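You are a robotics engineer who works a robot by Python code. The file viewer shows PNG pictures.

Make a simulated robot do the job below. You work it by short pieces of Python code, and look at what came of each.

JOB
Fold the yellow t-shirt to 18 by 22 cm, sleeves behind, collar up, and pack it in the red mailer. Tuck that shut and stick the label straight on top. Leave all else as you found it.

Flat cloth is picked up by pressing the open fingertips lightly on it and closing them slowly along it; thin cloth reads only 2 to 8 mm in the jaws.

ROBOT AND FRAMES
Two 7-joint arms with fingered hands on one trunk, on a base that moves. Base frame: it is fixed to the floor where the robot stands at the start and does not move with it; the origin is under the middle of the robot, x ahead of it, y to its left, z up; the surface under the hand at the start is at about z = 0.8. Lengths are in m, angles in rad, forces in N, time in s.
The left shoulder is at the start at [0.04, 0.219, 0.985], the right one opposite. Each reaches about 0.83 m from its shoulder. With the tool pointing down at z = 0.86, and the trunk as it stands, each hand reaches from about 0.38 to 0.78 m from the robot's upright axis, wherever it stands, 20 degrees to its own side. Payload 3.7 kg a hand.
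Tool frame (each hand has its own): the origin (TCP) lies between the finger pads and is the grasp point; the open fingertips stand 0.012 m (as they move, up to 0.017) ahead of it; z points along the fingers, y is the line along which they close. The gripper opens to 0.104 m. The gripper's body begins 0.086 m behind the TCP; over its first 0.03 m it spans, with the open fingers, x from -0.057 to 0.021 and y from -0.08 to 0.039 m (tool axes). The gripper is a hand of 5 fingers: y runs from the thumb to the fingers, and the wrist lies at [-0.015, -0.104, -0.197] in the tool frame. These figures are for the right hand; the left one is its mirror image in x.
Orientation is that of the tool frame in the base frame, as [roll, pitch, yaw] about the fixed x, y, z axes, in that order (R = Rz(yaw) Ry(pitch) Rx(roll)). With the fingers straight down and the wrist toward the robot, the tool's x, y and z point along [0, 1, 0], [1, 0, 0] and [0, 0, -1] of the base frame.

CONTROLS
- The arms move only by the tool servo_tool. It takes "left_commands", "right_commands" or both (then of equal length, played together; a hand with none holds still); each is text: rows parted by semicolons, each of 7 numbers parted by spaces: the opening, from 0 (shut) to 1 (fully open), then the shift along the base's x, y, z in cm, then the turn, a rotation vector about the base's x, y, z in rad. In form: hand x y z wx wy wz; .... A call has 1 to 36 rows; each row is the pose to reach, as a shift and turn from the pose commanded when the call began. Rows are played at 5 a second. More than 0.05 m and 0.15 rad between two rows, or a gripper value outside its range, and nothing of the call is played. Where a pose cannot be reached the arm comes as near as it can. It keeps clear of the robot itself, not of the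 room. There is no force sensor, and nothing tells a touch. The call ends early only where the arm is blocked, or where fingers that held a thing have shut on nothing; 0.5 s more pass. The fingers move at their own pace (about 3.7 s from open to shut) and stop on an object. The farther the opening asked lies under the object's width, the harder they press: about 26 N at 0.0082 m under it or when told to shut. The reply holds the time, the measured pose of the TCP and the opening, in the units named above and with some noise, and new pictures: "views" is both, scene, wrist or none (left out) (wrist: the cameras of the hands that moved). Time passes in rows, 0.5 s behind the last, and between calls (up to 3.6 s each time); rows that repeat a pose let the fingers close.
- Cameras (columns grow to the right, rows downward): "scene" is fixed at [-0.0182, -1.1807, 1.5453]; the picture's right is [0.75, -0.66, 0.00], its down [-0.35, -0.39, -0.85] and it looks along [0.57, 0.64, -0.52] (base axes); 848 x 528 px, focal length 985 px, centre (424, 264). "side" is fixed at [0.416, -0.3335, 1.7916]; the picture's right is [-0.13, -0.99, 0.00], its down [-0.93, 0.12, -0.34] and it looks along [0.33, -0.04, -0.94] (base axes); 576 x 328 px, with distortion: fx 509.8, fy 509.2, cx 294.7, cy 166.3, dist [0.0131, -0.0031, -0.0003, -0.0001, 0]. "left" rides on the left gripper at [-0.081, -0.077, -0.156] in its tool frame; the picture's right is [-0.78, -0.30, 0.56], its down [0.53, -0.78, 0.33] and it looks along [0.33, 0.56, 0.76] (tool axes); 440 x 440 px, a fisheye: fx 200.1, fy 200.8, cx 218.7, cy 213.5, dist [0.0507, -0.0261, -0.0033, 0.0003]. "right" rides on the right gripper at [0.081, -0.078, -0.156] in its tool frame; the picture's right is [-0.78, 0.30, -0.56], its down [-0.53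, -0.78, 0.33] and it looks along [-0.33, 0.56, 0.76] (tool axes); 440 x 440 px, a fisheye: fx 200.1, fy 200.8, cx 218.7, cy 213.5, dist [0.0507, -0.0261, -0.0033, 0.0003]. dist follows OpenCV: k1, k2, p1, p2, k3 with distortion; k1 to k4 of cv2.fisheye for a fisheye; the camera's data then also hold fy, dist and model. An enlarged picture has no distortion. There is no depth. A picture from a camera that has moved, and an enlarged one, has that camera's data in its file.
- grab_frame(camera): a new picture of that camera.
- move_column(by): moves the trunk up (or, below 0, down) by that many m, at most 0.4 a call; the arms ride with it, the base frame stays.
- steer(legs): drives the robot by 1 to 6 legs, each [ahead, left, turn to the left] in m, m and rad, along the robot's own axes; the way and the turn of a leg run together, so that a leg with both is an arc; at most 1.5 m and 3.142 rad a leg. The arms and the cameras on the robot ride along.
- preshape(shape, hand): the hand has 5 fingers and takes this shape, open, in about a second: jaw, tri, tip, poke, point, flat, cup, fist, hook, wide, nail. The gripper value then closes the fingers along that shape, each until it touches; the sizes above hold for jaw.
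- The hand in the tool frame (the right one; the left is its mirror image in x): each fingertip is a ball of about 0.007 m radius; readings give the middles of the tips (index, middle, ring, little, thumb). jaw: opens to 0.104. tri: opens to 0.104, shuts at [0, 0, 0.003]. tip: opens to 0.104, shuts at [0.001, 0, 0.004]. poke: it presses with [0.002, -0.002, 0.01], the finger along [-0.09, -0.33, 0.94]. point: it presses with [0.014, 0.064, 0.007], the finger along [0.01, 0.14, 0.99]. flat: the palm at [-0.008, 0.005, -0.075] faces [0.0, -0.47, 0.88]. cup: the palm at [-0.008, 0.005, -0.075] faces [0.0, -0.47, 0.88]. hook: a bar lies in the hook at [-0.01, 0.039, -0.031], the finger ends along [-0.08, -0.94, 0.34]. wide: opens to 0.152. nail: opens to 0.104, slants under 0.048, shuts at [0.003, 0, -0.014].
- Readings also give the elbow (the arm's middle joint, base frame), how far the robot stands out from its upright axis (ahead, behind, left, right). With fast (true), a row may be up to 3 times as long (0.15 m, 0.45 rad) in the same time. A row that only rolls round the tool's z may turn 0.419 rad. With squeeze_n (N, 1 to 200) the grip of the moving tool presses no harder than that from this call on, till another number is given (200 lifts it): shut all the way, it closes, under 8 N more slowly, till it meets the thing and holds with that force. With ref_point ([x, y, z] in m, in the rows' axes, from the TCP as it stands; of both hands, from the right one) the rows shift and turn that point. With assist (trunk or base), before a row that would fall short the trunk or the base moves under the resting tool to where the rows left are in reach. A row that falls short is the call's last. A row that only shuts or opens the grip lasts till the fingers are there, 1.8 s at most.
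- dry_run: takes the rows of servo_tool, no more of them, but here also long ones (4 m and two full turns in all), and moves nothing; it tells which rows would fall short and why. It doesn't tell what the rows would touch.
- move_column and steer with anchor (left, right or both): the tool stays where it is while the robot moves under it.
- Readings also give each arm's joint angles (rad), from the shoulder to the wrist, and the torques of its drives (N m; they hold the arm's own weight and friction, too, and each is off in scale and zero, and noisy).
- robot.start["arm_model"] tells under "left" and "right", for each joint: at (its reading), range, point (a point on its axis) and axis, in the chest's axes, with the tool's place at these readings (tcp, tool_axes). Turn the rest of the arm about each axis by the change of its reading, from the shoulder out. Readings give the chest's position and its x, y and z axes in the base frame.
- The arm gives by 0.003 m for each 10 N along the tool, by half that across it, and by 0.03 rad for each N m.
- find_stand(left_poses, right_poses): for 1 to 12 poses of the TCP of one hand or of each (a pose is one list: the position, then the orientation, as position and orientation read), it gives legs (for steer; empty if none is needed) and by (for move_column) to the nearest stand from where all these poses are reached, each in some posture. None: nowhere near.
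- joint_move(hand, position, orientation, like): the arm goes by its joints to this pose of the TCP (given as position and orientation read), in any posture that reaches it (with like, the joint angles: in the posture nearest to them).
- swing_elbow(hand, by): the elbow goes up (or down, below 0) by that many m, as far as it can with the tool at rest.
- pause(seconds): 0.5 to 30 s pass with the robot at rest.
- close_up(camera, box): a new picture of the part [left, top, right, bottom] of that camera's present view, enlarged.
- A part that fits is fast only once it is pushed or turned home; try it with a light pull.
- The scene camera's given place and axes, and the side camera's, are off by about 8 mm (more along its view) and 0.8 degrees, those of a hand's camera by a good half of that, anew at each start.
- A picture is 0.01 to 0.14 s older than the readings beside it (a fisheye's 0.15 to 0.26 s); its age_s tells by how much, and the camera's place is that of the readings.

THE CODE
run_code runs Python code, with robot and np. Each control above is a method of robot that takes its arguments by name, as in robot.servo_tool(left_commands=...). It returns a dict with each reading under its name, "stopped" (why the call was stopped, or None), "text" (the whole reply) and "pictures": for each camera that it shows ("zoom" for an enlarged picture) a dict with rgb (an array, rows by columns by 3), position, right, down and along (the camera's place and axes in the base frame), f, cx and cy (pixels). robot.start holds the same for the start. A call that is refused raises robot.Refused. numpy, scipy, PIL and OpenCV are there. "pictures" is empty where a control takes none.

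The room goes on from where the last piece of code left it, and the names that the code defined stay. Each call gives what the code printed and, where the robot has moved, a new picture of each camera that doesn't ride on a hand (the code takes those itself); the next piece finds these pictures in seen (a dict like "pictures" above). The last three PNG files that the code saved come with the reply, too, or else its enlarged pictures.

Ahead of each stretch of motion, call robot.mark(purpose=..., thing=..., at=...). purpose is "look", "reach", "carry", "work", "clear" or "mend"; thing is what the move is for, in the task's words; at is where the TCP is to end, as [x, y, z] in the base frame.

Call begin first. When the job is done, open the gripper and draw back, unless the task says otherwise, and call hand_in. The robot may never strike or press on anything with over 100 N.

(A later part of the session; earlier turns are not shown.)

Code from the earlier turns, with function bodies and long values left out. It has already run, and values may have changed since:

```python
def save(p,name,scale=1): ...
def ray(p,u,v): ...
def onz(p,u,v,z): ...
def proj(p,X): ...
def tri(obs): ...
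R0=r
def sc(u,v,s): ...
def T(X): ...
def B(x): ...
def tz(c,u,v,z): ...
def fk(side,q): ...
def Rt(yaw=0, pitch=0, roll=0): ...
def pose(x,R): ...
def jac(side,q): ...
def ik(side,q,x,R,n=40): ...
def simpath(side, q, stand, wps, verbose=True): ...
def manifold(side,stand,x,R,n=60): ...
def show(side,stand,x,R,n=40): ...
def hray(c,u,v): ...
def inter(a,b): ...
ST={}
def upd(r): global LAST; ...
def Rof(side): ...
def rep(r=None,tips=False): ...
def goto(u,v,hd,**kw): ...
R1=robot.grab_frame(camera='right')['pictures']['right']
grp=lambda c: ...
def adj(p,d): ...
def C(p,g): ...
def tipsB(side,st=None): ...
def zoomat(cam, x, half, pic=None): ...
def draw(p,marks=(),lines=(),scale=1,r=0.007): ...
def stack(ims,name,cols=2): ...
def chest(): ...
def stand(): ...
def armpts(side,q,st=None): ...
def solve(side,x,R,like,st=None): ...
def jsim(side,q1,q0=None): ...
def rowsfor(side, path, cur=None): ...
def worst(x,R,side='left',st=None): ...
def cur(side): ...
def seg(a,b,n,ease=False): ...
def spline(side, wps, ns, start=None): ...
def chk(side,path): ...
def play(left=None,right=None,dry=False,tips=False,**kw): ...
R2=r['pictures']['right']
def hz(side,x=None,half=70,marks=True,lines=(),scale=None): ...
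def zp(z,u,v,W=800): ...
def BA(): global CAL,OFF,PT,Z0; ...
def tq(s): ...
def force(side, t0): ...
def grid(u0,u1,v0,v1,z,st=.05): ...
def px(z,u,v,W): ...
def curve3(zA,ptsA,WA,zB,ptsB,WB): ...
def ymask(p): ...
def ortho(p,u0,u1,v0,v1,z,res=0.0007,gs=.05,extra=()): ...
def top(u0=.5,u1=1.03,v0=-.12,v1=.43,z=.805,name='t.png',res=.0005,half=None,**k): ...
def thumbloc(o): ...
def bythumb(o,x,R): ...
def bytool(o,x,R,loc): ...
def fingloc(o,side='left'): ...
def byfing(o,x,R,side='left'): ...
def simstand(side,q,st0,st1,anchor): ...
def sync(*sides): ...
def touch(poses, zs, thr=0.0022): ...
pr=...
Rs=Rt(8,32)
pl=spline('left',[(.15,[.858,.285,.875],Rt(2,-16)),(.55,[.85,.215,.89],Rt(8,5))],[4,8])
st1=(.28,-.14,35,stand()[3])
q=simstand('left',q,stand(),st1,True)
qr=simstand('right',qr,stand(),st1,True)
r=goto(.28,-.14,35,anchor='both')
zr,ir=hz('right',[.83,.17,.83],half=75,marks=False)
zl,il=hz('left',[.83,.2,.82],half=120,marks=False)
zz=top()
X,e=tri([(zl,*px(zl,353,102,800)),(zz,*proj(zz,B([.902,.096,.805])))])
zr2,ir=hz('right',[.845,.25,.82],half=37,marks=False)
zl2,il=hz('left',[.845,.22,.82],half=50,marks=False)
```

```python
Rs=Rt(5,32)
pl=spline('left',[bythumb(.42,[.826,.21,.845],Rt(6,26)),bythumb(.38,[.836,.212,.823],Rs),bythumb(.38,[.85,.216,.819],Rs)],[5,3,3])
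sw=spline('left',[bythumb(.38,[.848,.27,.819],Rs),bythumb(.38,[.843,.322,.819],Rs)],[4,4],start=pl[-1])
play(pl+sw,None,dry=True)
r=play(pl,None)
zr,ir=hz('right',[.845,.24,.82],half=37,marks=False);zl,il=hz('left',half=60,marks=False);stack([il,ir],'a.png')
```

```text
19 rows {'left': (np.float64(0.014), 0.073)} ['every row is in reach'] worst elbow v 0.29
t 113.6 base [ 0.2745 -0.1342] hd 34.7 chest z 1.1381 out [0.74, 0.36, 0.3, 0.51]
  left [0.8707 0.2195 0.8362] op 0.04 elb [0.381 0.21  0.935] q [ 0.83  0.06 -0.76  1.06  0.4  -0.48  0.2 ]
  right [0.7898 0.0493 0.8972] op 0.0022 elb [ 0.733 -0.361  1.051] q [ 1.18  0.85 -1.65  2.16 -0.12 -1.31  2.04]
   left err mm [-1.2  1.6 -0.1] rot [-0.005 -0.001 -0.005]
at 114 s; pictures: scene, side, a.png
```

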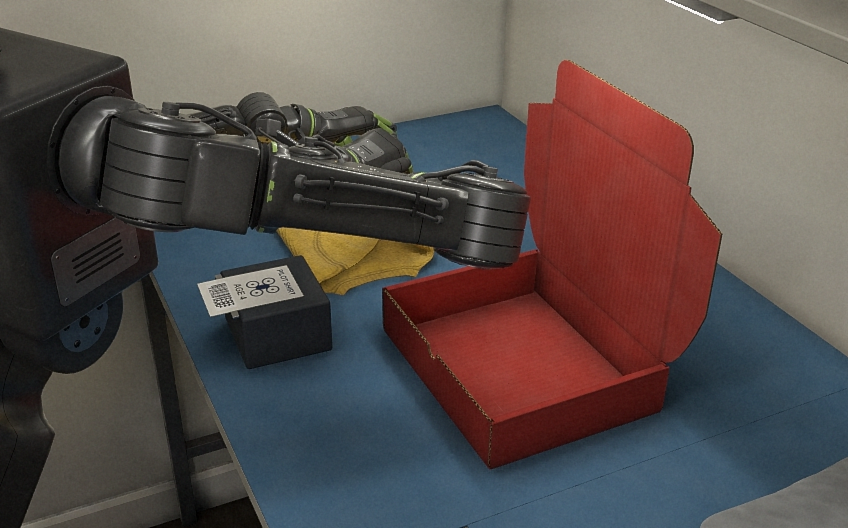

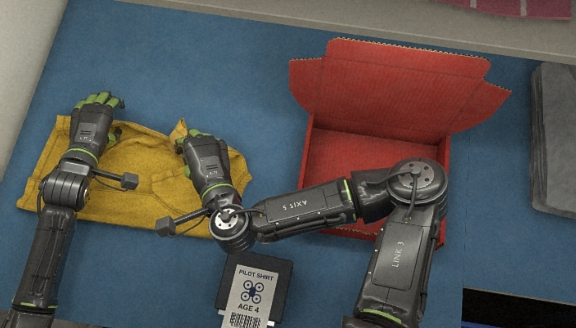

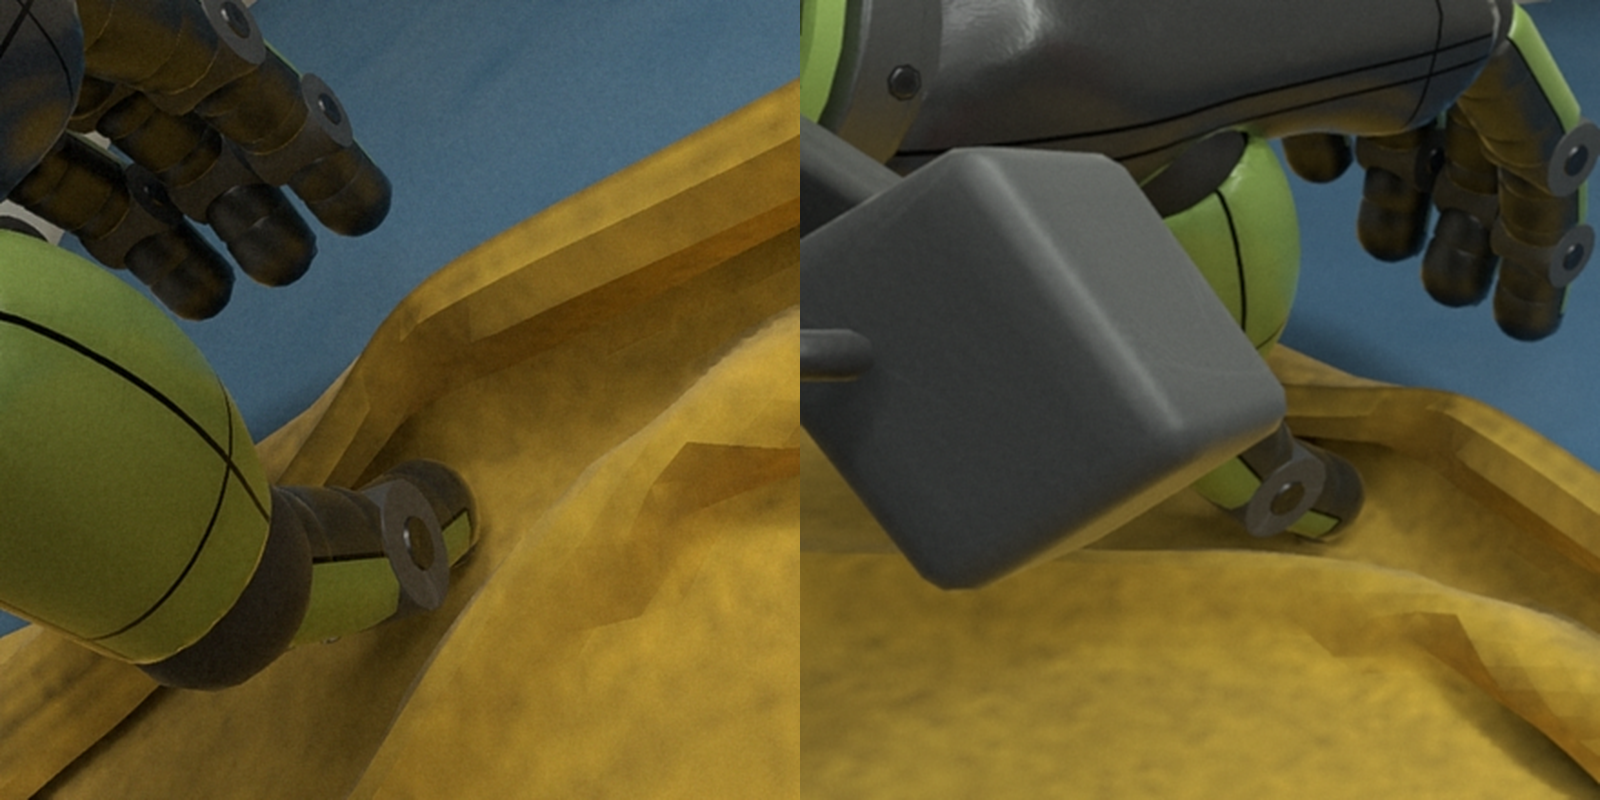

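```python
sw=spline('left',[bythumb(.36,[.863,.214,.8178],Rs),bythumb(.34,[.861,.265,.8178],Rs)],[3,5])
r=play(sw,None)
zr,ir=hz('right',[.85,.28,.82],half=37,marks=False);zl,il=hz('left',half=60,marks=False);stack([il,ir],'a.png')
```

```text
t 116.4 base [ 0.2745 -0.1342] hd 34.7 chest z 1.1381 out [0.77, 0.36, 0.32, 0.51]
  left [0.8801 0.2679 0.8331] op 0.0361 elb [0.393 0.231 0.966] q [ 0.95  0.1  -0.87  0.86  0.7  -0.35  0.03]
  right [0.7899 0.0492 0.8973] op 0.0022 elb [ 0.733 -0.361  1.051] q [ 1.18  0.85 -1.65  2.16 -0.12 -1.31  2.04]
   left err mm [-1.   1.1 -0.9] rot [-0.003  0.002 -0.004]
at 117 s; pictures: scene, side, a.png
```

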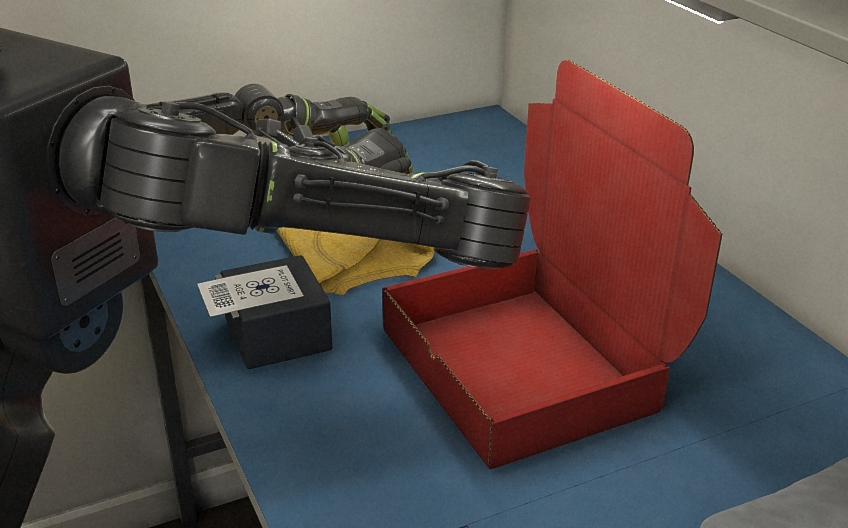

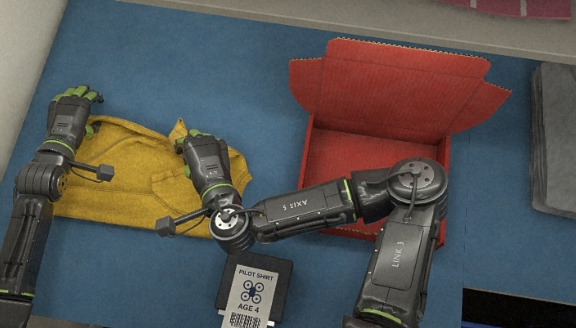

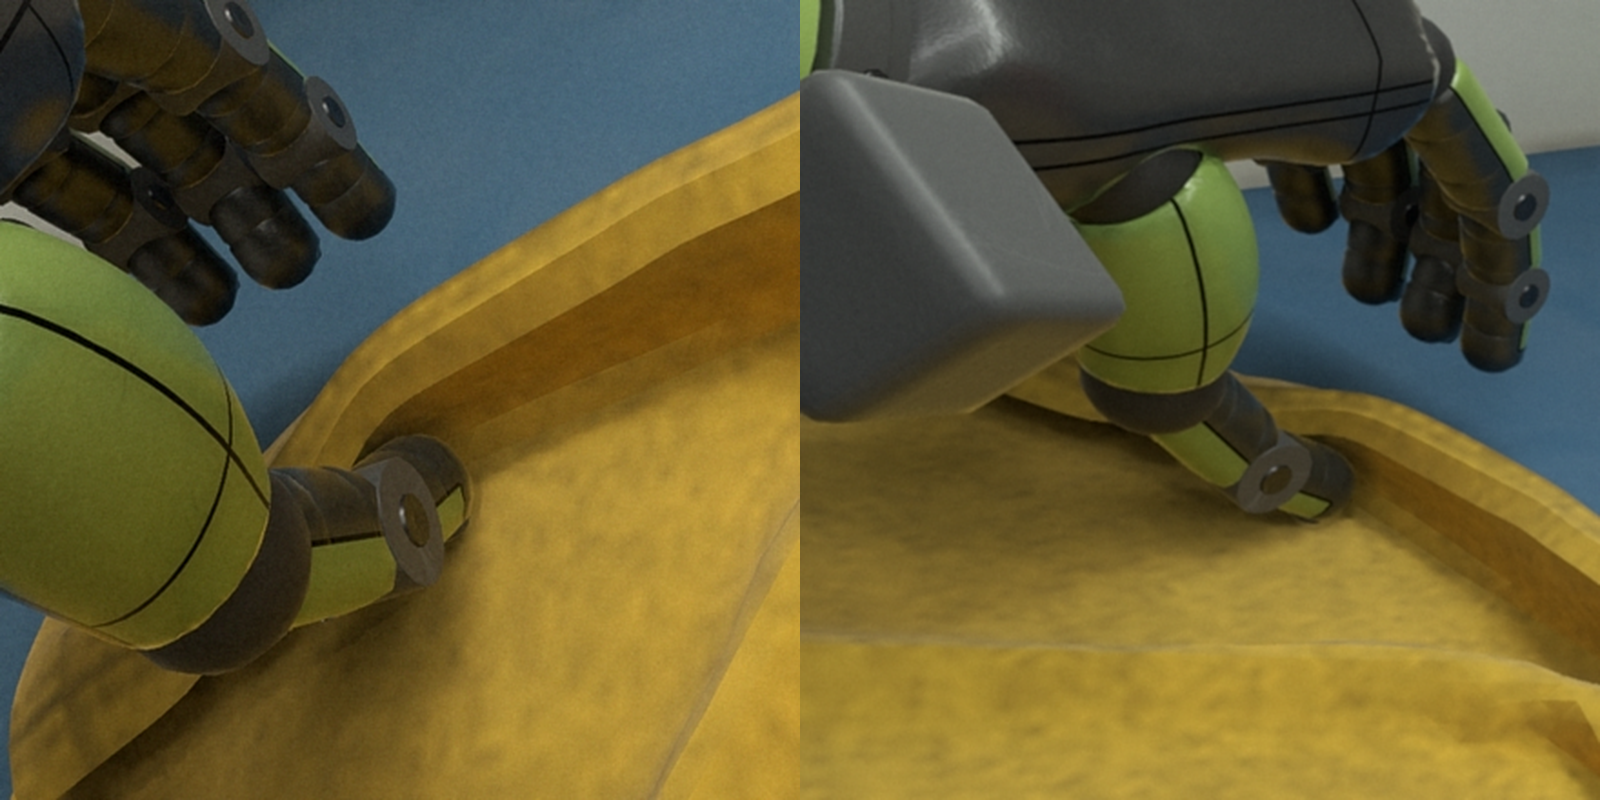

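```python
sw=spline('left',[bythumb(.3,[.857,.312,.818],Rs),bythumb(.28,[.858,.316,.824],Rs)],[5,2])
r=play(sw,None)
zr,ir=hz('right',[.85,.31,.82],half=37,marks=False);zl,il=hz('left',half=60,marks=False);z3=zoomat('scene',[.85,.32,.82],60);stack([il,ir],'a.png')
```

```text
t 118.3 base [ 0.2745 -0.1342] hd 34.7 chest z 1.1381 out [0.8, 0.36, 0.33, 0.51]
  left [0.875  0.3188 0.8379] op 0.0311 elb [0.395 0.254 0.993] q [ 1.06  0.16 -0.99  0.72  1.18 -0.28 -0.31]
  right [0.7897 0.0493 0.8973] op 0.0022 elb [ 0.733 -0.361  1.051] q [ 1.18  0.85 -1.65  2.16 -0.12 -1.31  2.04]
   left err mm [-0.5  1.3 -0.6] rot [-0.004 -0.    -0.005]
at 118 s; pictures: scene, side, a.png
```

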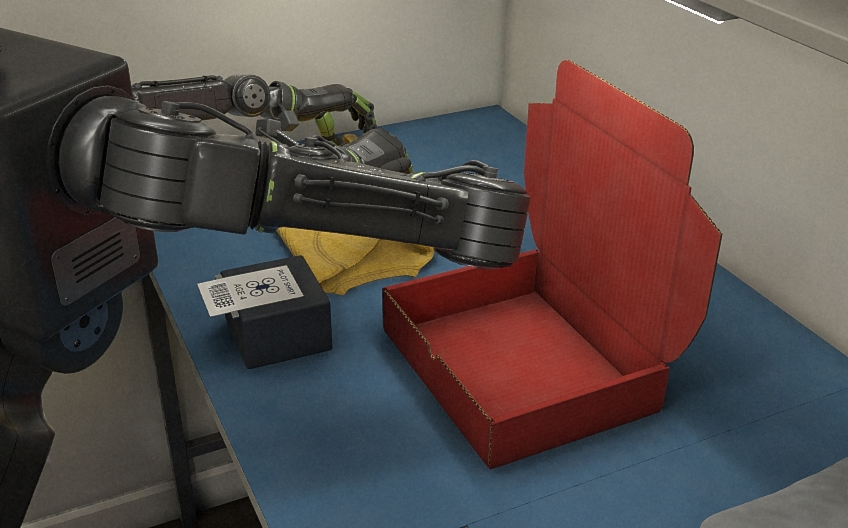

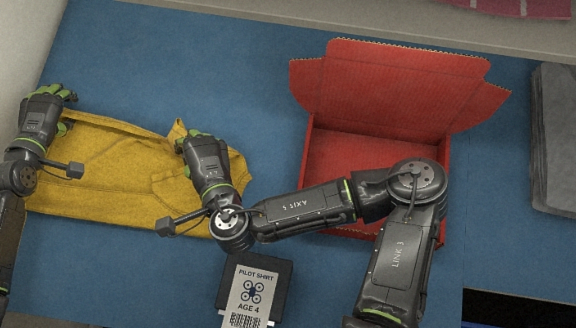

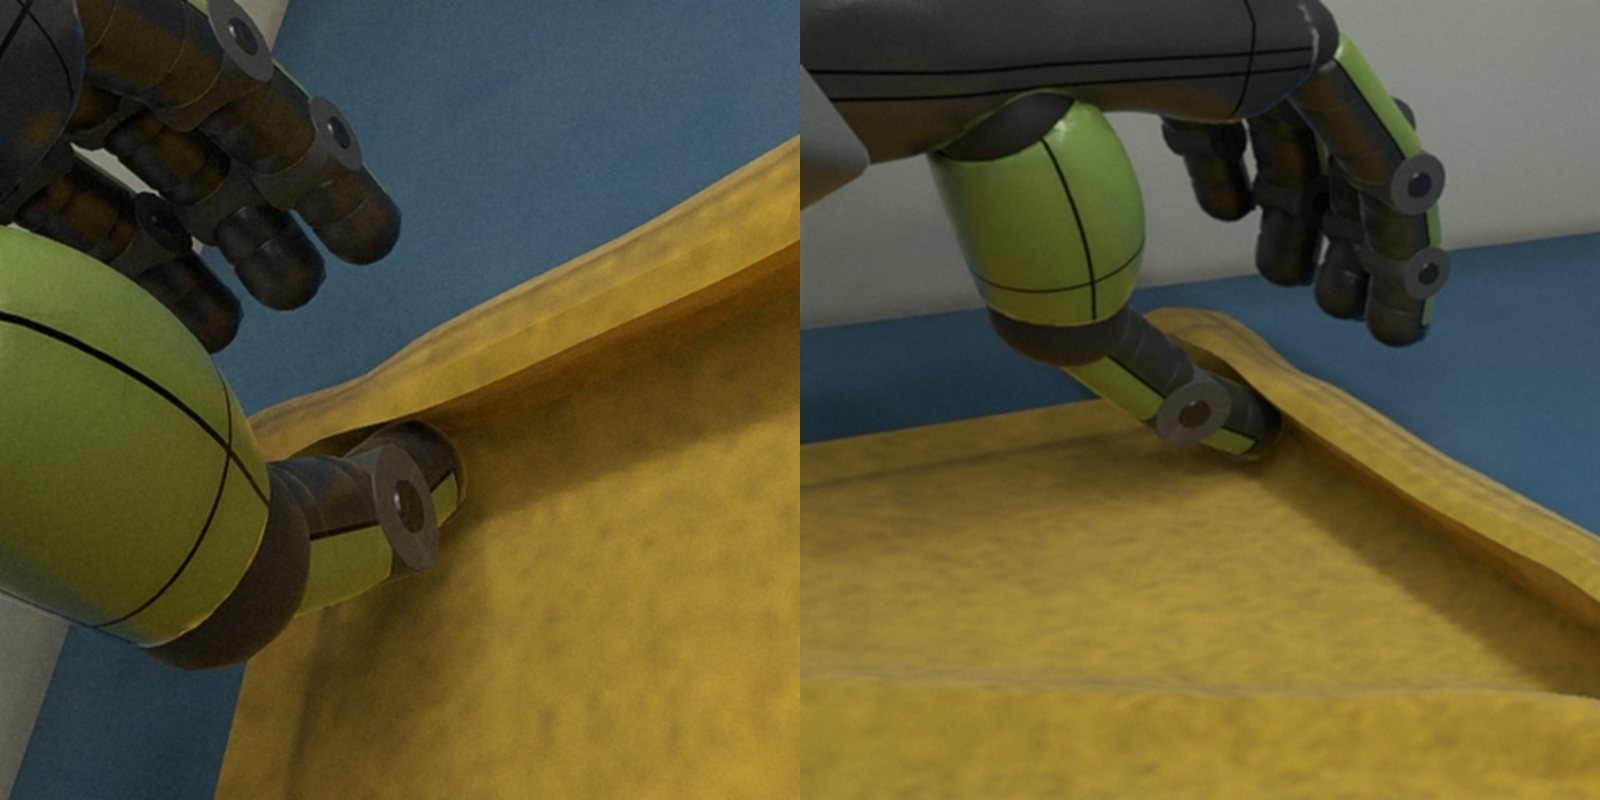

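```python
sw=spline('left',[bythumb(.2,[.86,.318,.8195],Rt(8,26)),bythumb(0,[.861,.318,.819],Rt(10,22))],[3,5])
play(sw,None,dry=True)
r=play(sw+[sw[-1]]*2,None,tips=True)
zr,ir=hz('right',[.85,.31,.82],half=37,marks=False);zl,il=hz('left',half=60,marks=False);stack([il,ir],'a.png')
```

```text
8 rows {'left': (np.float64(0.003), 0.039)} ['every row is in reach'] worst elbow v 0.269
t 120.9 base [ 0.2745 -0.1342] hd 34.7 chest z 1.1381 out [0.78, 0.36, 0.32, 0.51]
  left [0.8666 0.3205 0.8246] op 0.0053 elb [0.407 0.248 1.002] q [ 1.09  0.13 -1.    0.7   0.84 -0.47  0.06]
     tips [[-0.0049, 0.0124, 0.0036], [0.0108, 0.0067, 0.002], [0.0279, 0.0053, 0.0003], [0.0423, 0.008, -0.012], [-0.0009, -0.0014, -0.0003]] tq [18.57, 1.24, 6.25, 5.22, -0.06, 1.22, -0.17]
  right [0.7898 0.0493 0.8972] op 0.0022 elb [ 0.733 -0.361  1.051] q [ 1.18  0.85 -1.65  2.16 -0.12 -1.31  2.04]
     tips [[0.0077, 0.004, 0.0015], [-0.0128, 0.0094, 0.0026], [-0.0275, 0.0045, 0.0016], [-0.0432, 0.0061, -0.0122], [-0.0014, 0.0079, -0.0033]] tq [14.22, 2.2, 4.32, 1.19, -1.09, -0.16, -0.08]
   left err mm [-0.6  1.4 -0.2] rot [-0.002 -0.005 -0.002]
at 121 s; pictures: scene, side, a.png
```

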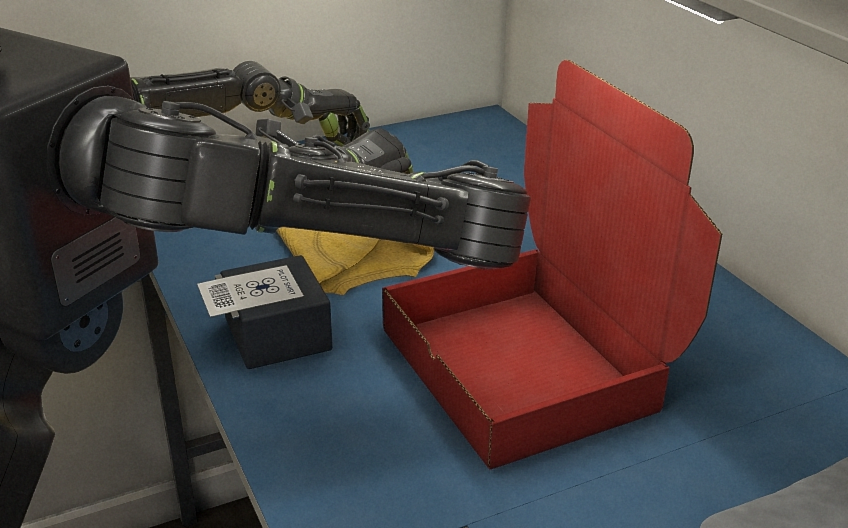

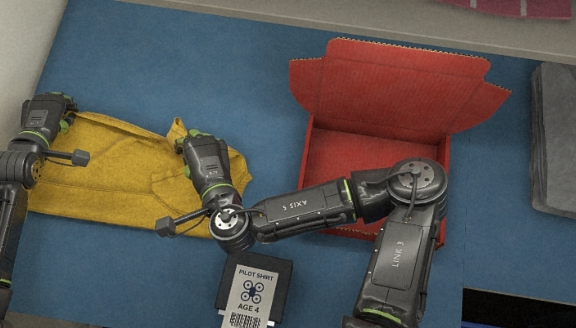

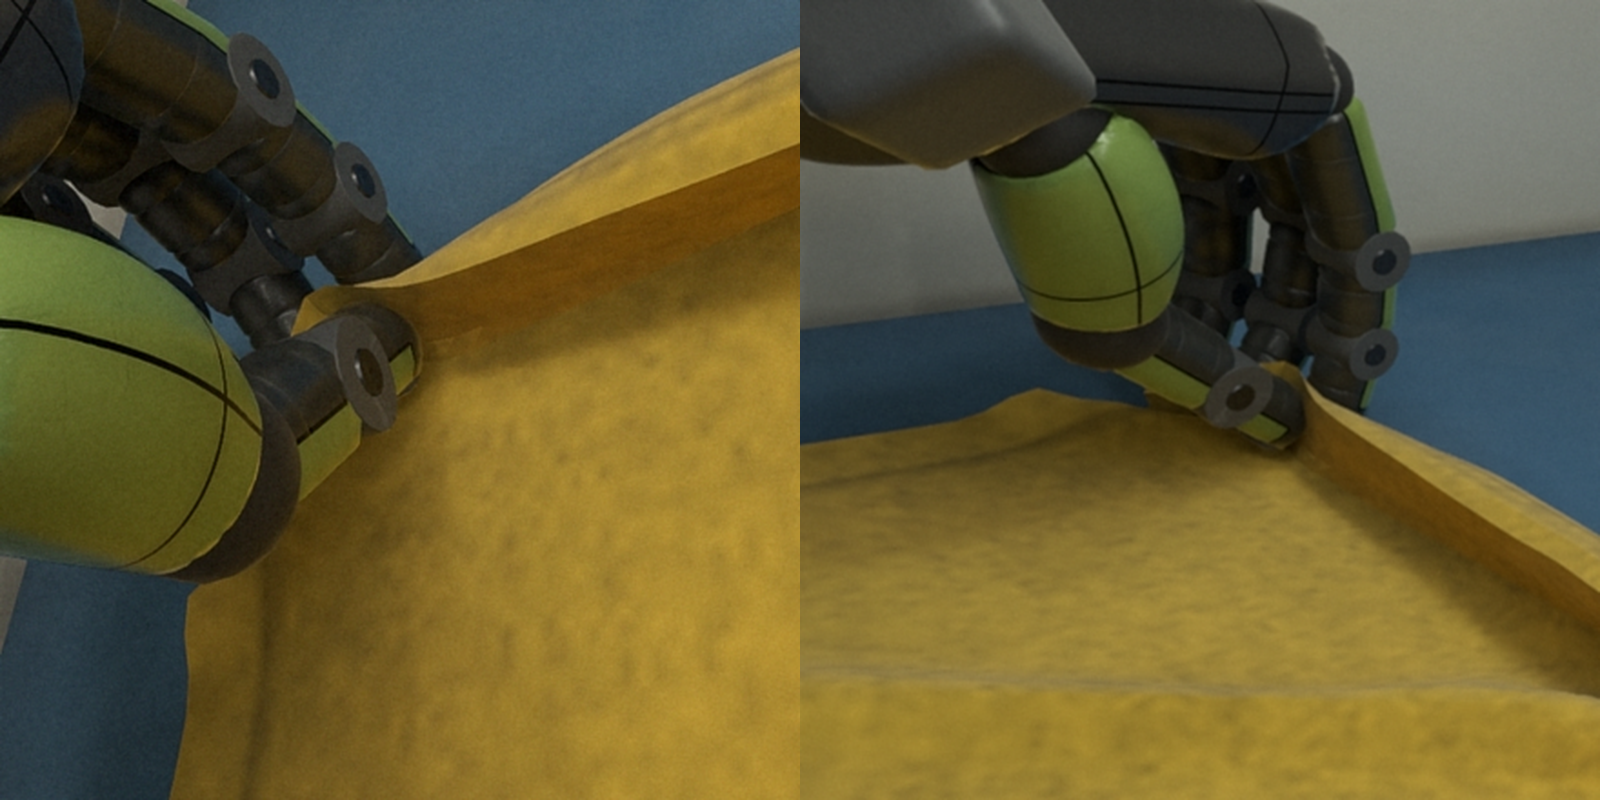

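```python
robot.mark(purpose='work',thing='yellow t-shirt: fold the far side',at=list(map(float,B([.79,.338,.832]))))
pl=spline('left',[(0,[.862,.336,.852],Rt(10,24)),(0,[.83,.342,.862],Rt(8,25)),(0,[.795,.341,.84],Rt(6,25))],[4,4,5])
pr=spline('right',[(0,[.785,.047,.897],Rt(15,28,20)),(0,[.765,.044,.885],Rt(15,25,14)),(0,[.738,.042,.85],Rt(15,22,8))],[4,4,5])
play(pl,pr,dry=True)
r=play(pl,pr)
zr,ir=hz('right',[.79,.1,.82],half=110,marks=False);zl,il=hz('left',[.8,.22,.82],half=110,marks=False);stack([il,ir],'a.png');zz=top()
```

```text
13 rows {'left': (np.float64(0.01), 0.01), 'right': (np.float64(0.01), 0.029)} ['every row is in reach', 'left fingertips at the last pose, as now bent (base frame): [[0.87, 0.099, 0.842], [0.867, 0.115, 0.841], [0.868, 0.133, 0.842], [0.868, 0.147, 0.854], [0.857, 0.105, 0.84]]'] worst elbow v 0.337
t 124.6 base [ 0.2745 -0.1342] hd 34.7 chest z 1.1372 out [0.74, 0.36, 0.42, 0.45]
  left [0.7946 0.3428 0.8403] op 0.0045 elb [0.322 0.306 0.981] q [ 0.97  0.44 -1.    1.16  0.88 -0.51  0.1 ]
  right [0.7371 0.043  0.85  ] op 0.0022 elb [ 0.733 -0.293  1.029] q [ 1.16  0.62 -1.68  2.15  0.08 -1.7   1.92]
   left err mm [-0.4  1.8  0.3] rot [ 0.    -0.    -0.002]
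   right err mm [-0.9  1.   0. ] rot [ 0.003 -0.001  0.001]
at 125 s; pictures: scene, side, a.png, t.png
```

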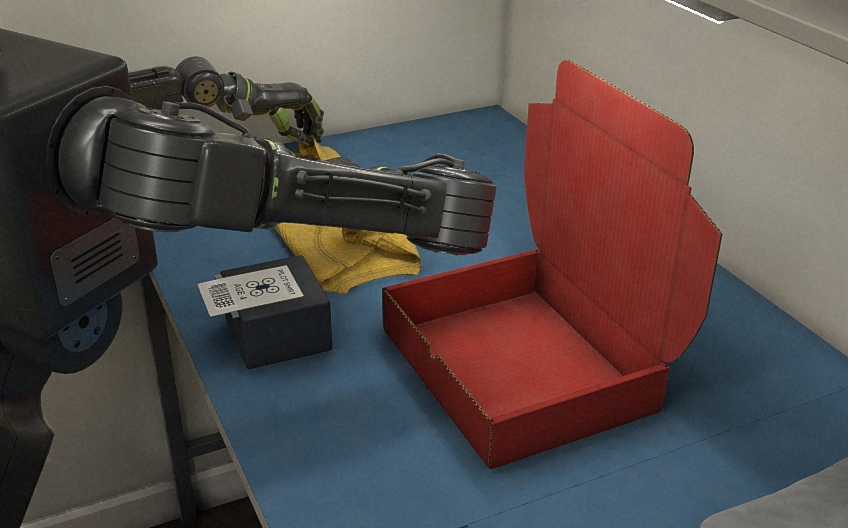

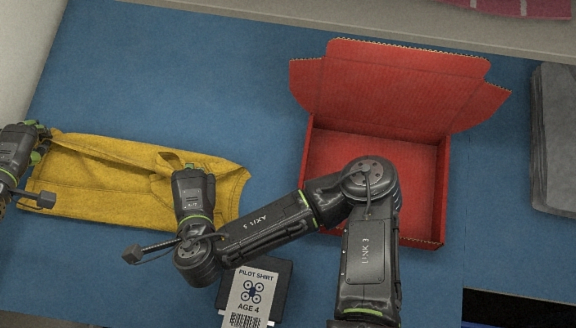

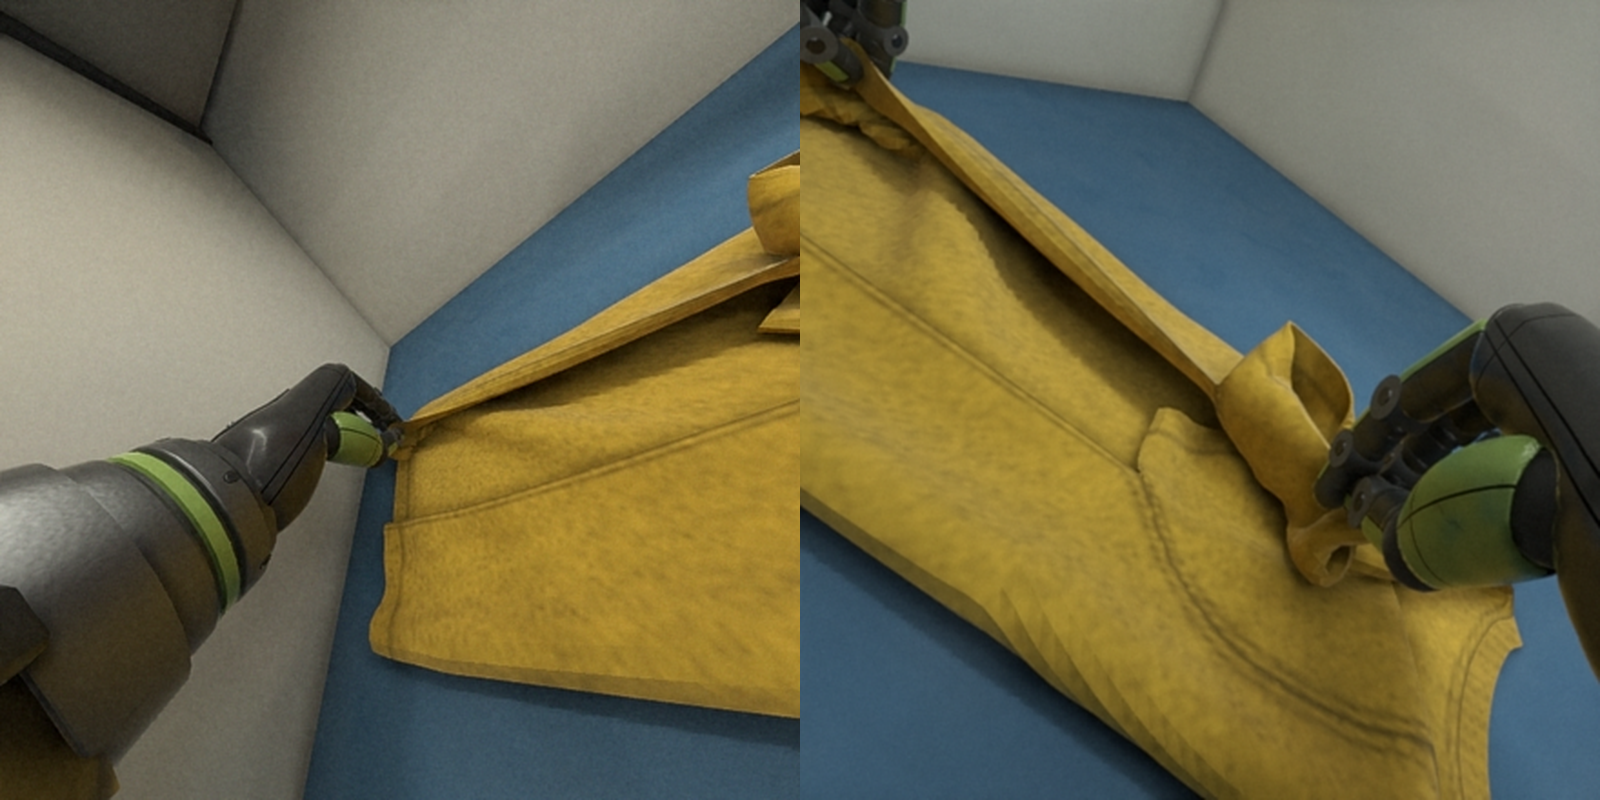

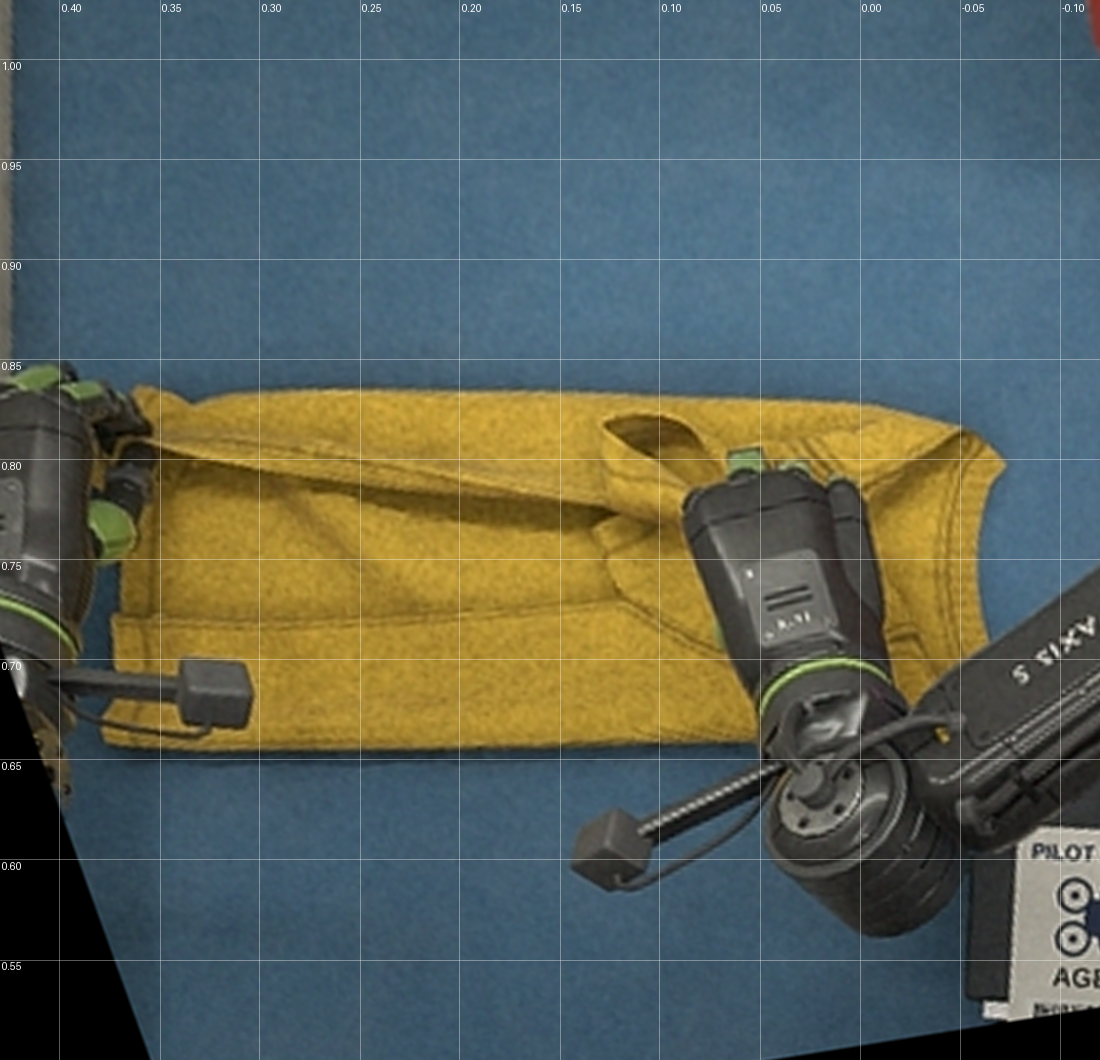

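```python
zr,ir=hz('right',[.8,.33,.82],half=37,marks=False);zl,il=hz('left',[.8,.33,.82],half=50,marks=False)
z3=zoomat('scene',[.79,.33,.82],55);z4=zoomat('scene',[.76,-.01,.82],75);stack([il,ir,draw(z3,scale=800/848),draw(z4,scale=800/848)],'a.png')
```

```text
at 125 s; pictures: a.png
```

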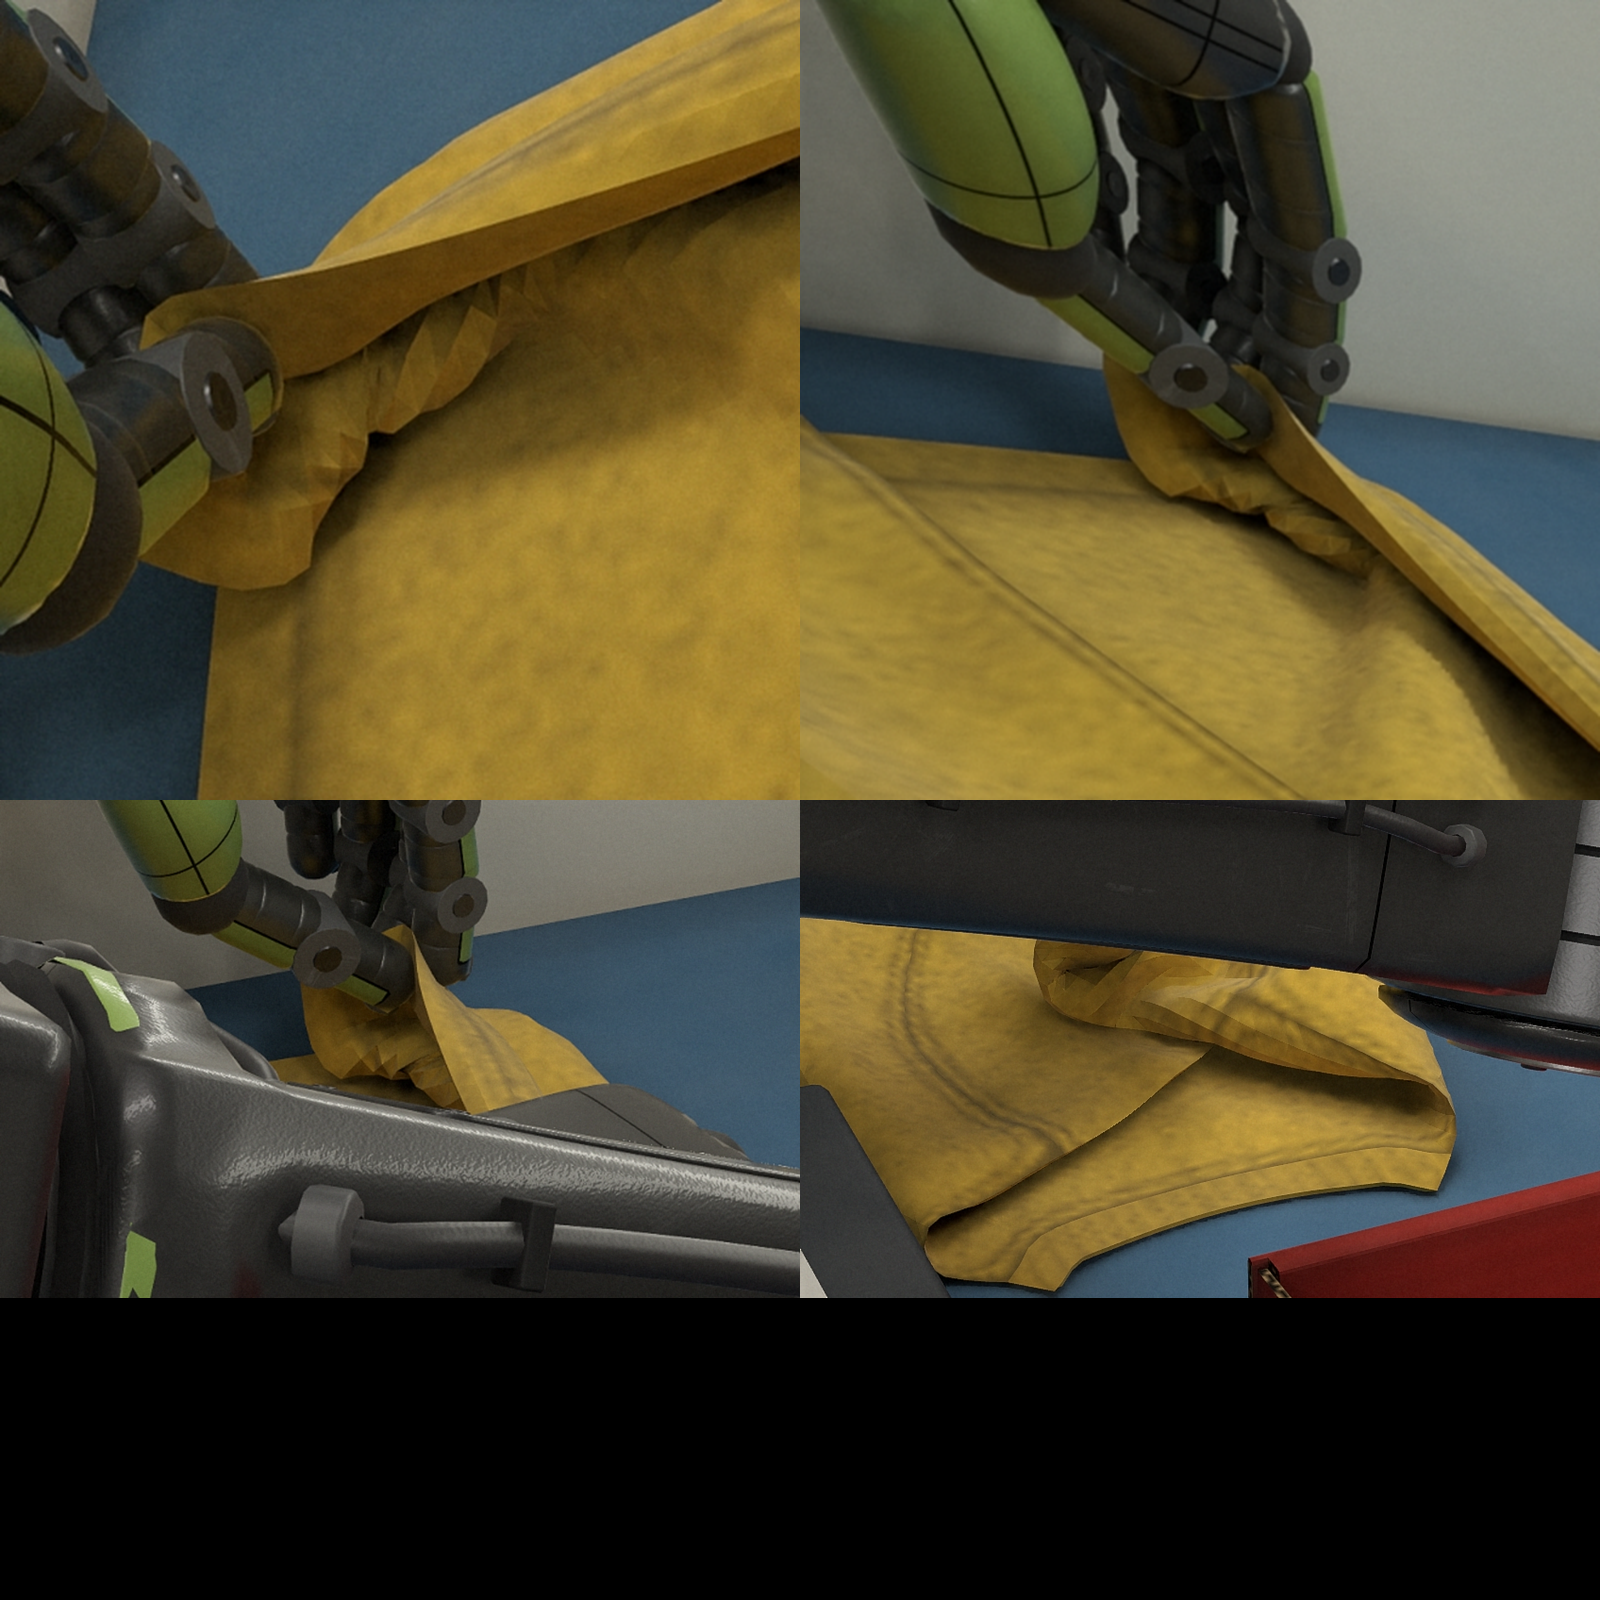

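```python
robot.mark(purpose='clear',thing='yellow t-shirt: let go of the far side',at=list(map(float,B([.76,.33,.87]))))
pl=spline('left',[(0,[.79,.341,.829],Rt(6,27)),bythumb(.3,[.783,.339,.824],Rt(6,28)),bythumb(.35,[.752,.335,.828],Rt(6,28)),bythumb(.35,[.735,.325,.865],Rt(8,24))],[3,6,4,3])
pr=spline('right',[(0,[.738,.042,.834],Rt(15,20,6)),bythumb(.35,[.728,.04,.831],Rt(15,20,6)),bythumb(.5,[.72,.04,.85],Rt(15,16,4)),bythumb(.5,[.72,.04,.865],Rt(15,14,4))],[3,6,4,3])
play(pl,pr,dry=True)
r=play(pl,pr)
zr,ir=hz('right',[.78,.07,.82],half=100,marks=False);zl,il=hz('left',[.78,.27,.82],half=110,marks=False);stack([il,ir],'a.png');zz=top()
```

```text
16 rows {'left': (np.float64(0.017), 0.026), 'right': (np.float64(0.008), 0.02)} ['every row is in reach', 'left fingertips at the last pose, as now bent (base frame): [[0.831, 0.101, 0.88], [0.827, 0.114, 0.879], [0.826, 0.131, 0.88], [0.826, 0.146, 0.892], [0.818, 0.104, 0.878]]'] worst elbow v 0.361
t 128.6 base [ 0.2745 -0.1342] hd 34.7 chest z 1.138 out [0.71, 0.36, 0.45, 0.45]
  left [0.7562 0.33   0.8787] op 0.035 elb [0.287 0.318 0.976] q [ 0.91  0.54 -0.9   1.45  0.71 -0.71  0.3 ]
  right [0.751  0.0492 0.8769] op 0.051 elb [ 0.74  -0.284  1.053] q [ 1.25  0.61 -1.56  2.09  0.37 -1.7   1.78]
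   left err mm [-1.3  1.8  0.3] rot [-0.003 -0.     0.002]
   right err mm [-0.3  1.1  0.8] rot [ 0.002 -0.003  0.006]
at 129 s; pictures: scene, side, a.png, t.png
```

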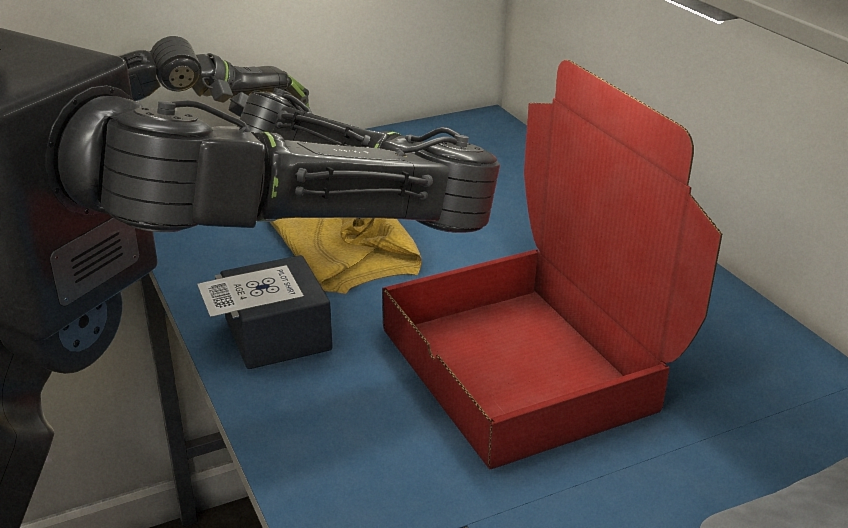

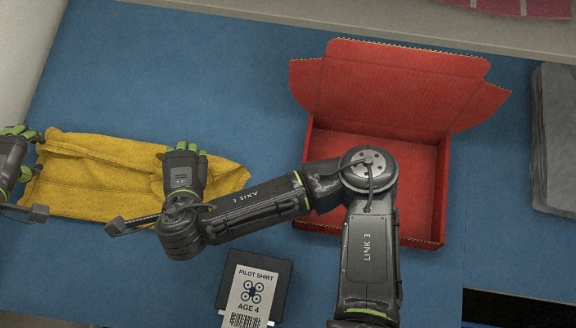

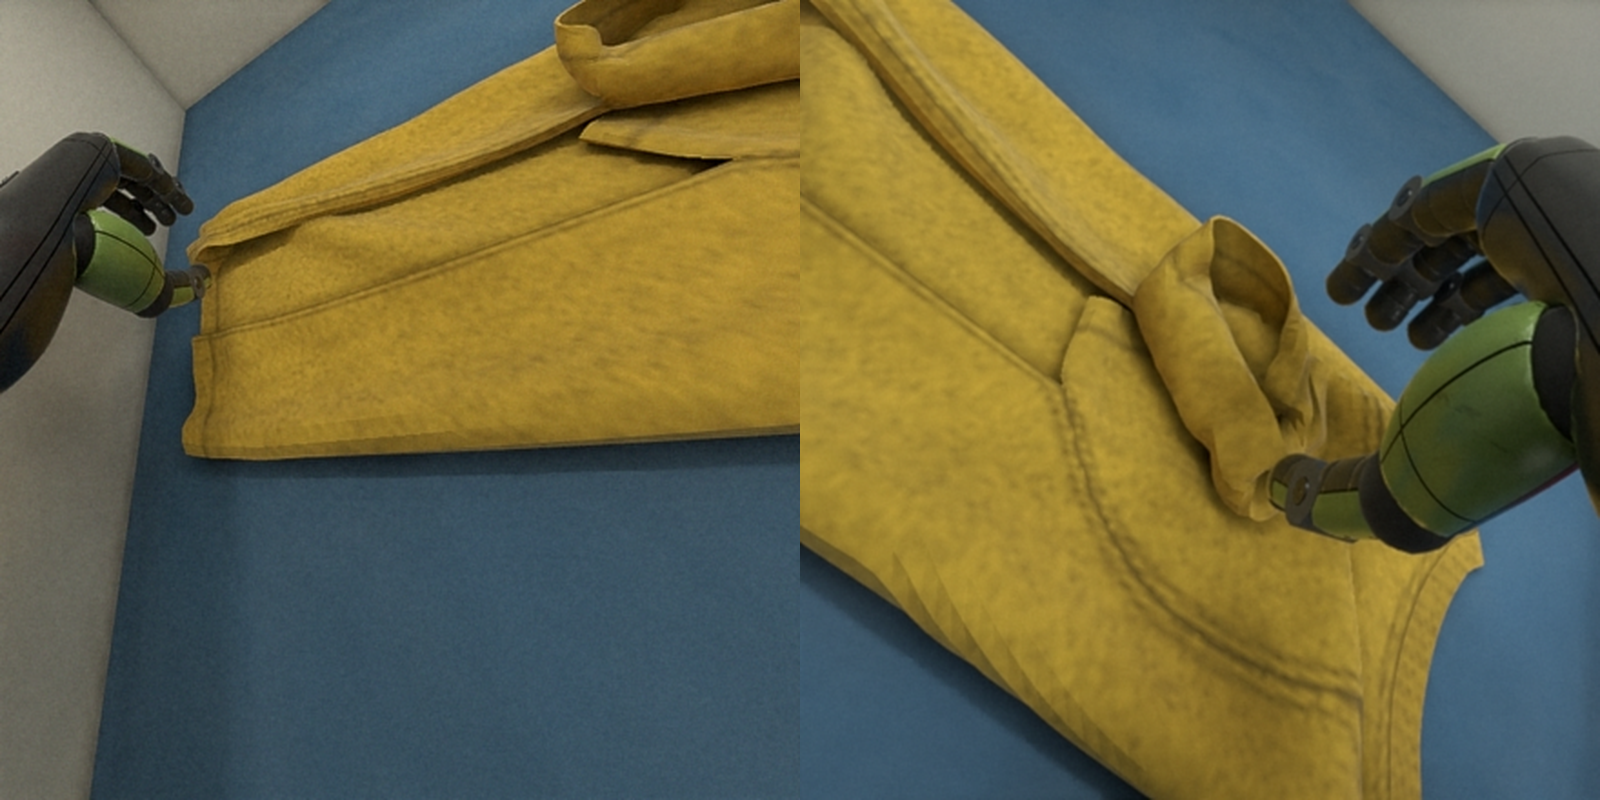

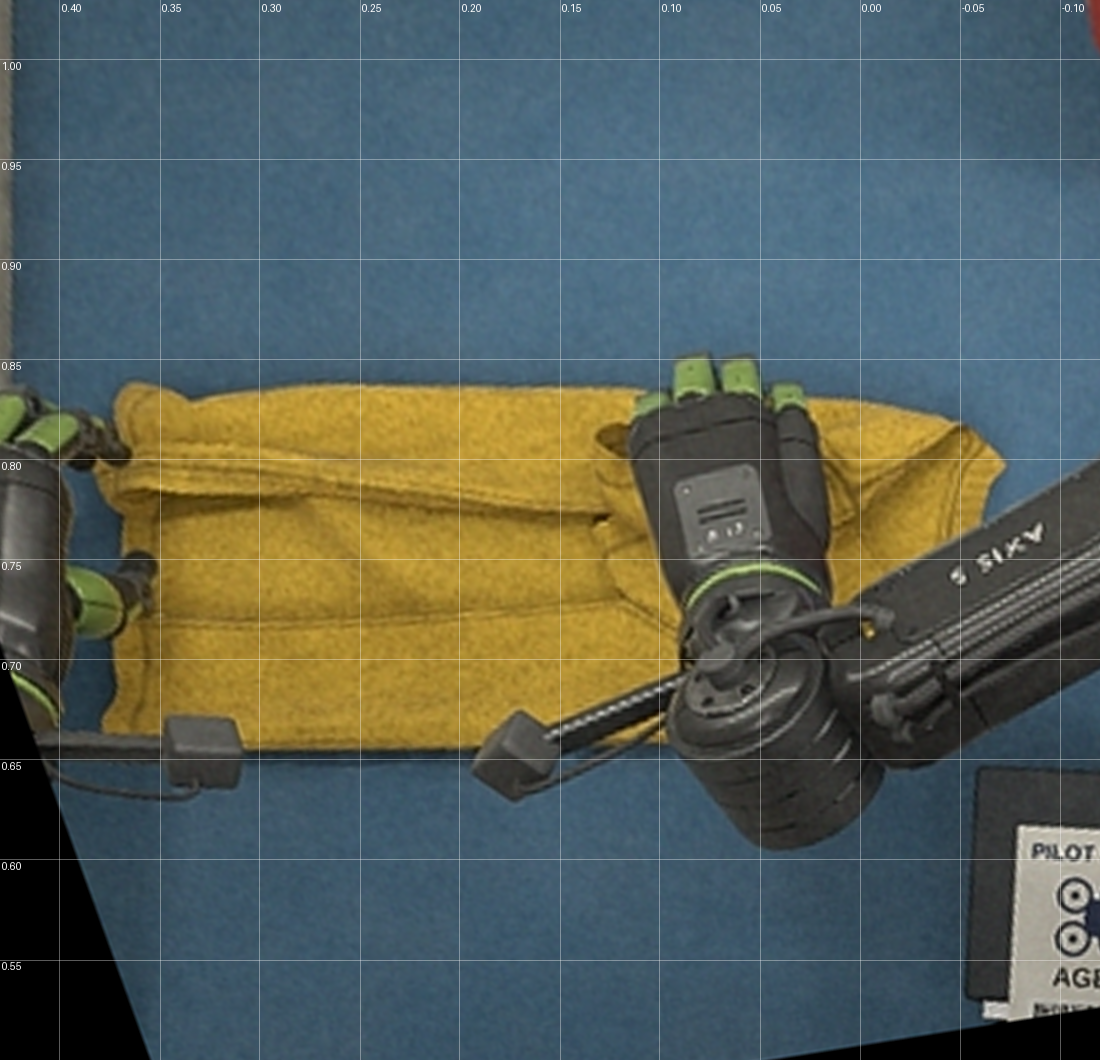

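```python
zr,ir=hz('right',[.775,.06,.82],half=55,marks=False);zl,il=hz('left',[.775,.07,.825],half=37,marks=False)
z4=zoomat('scene',[.77,.02,.82],70);stack([il,ir,draw(z4,scale=800/848)],'a.png')
```

```text
at 129 s; pictures: a.png
```

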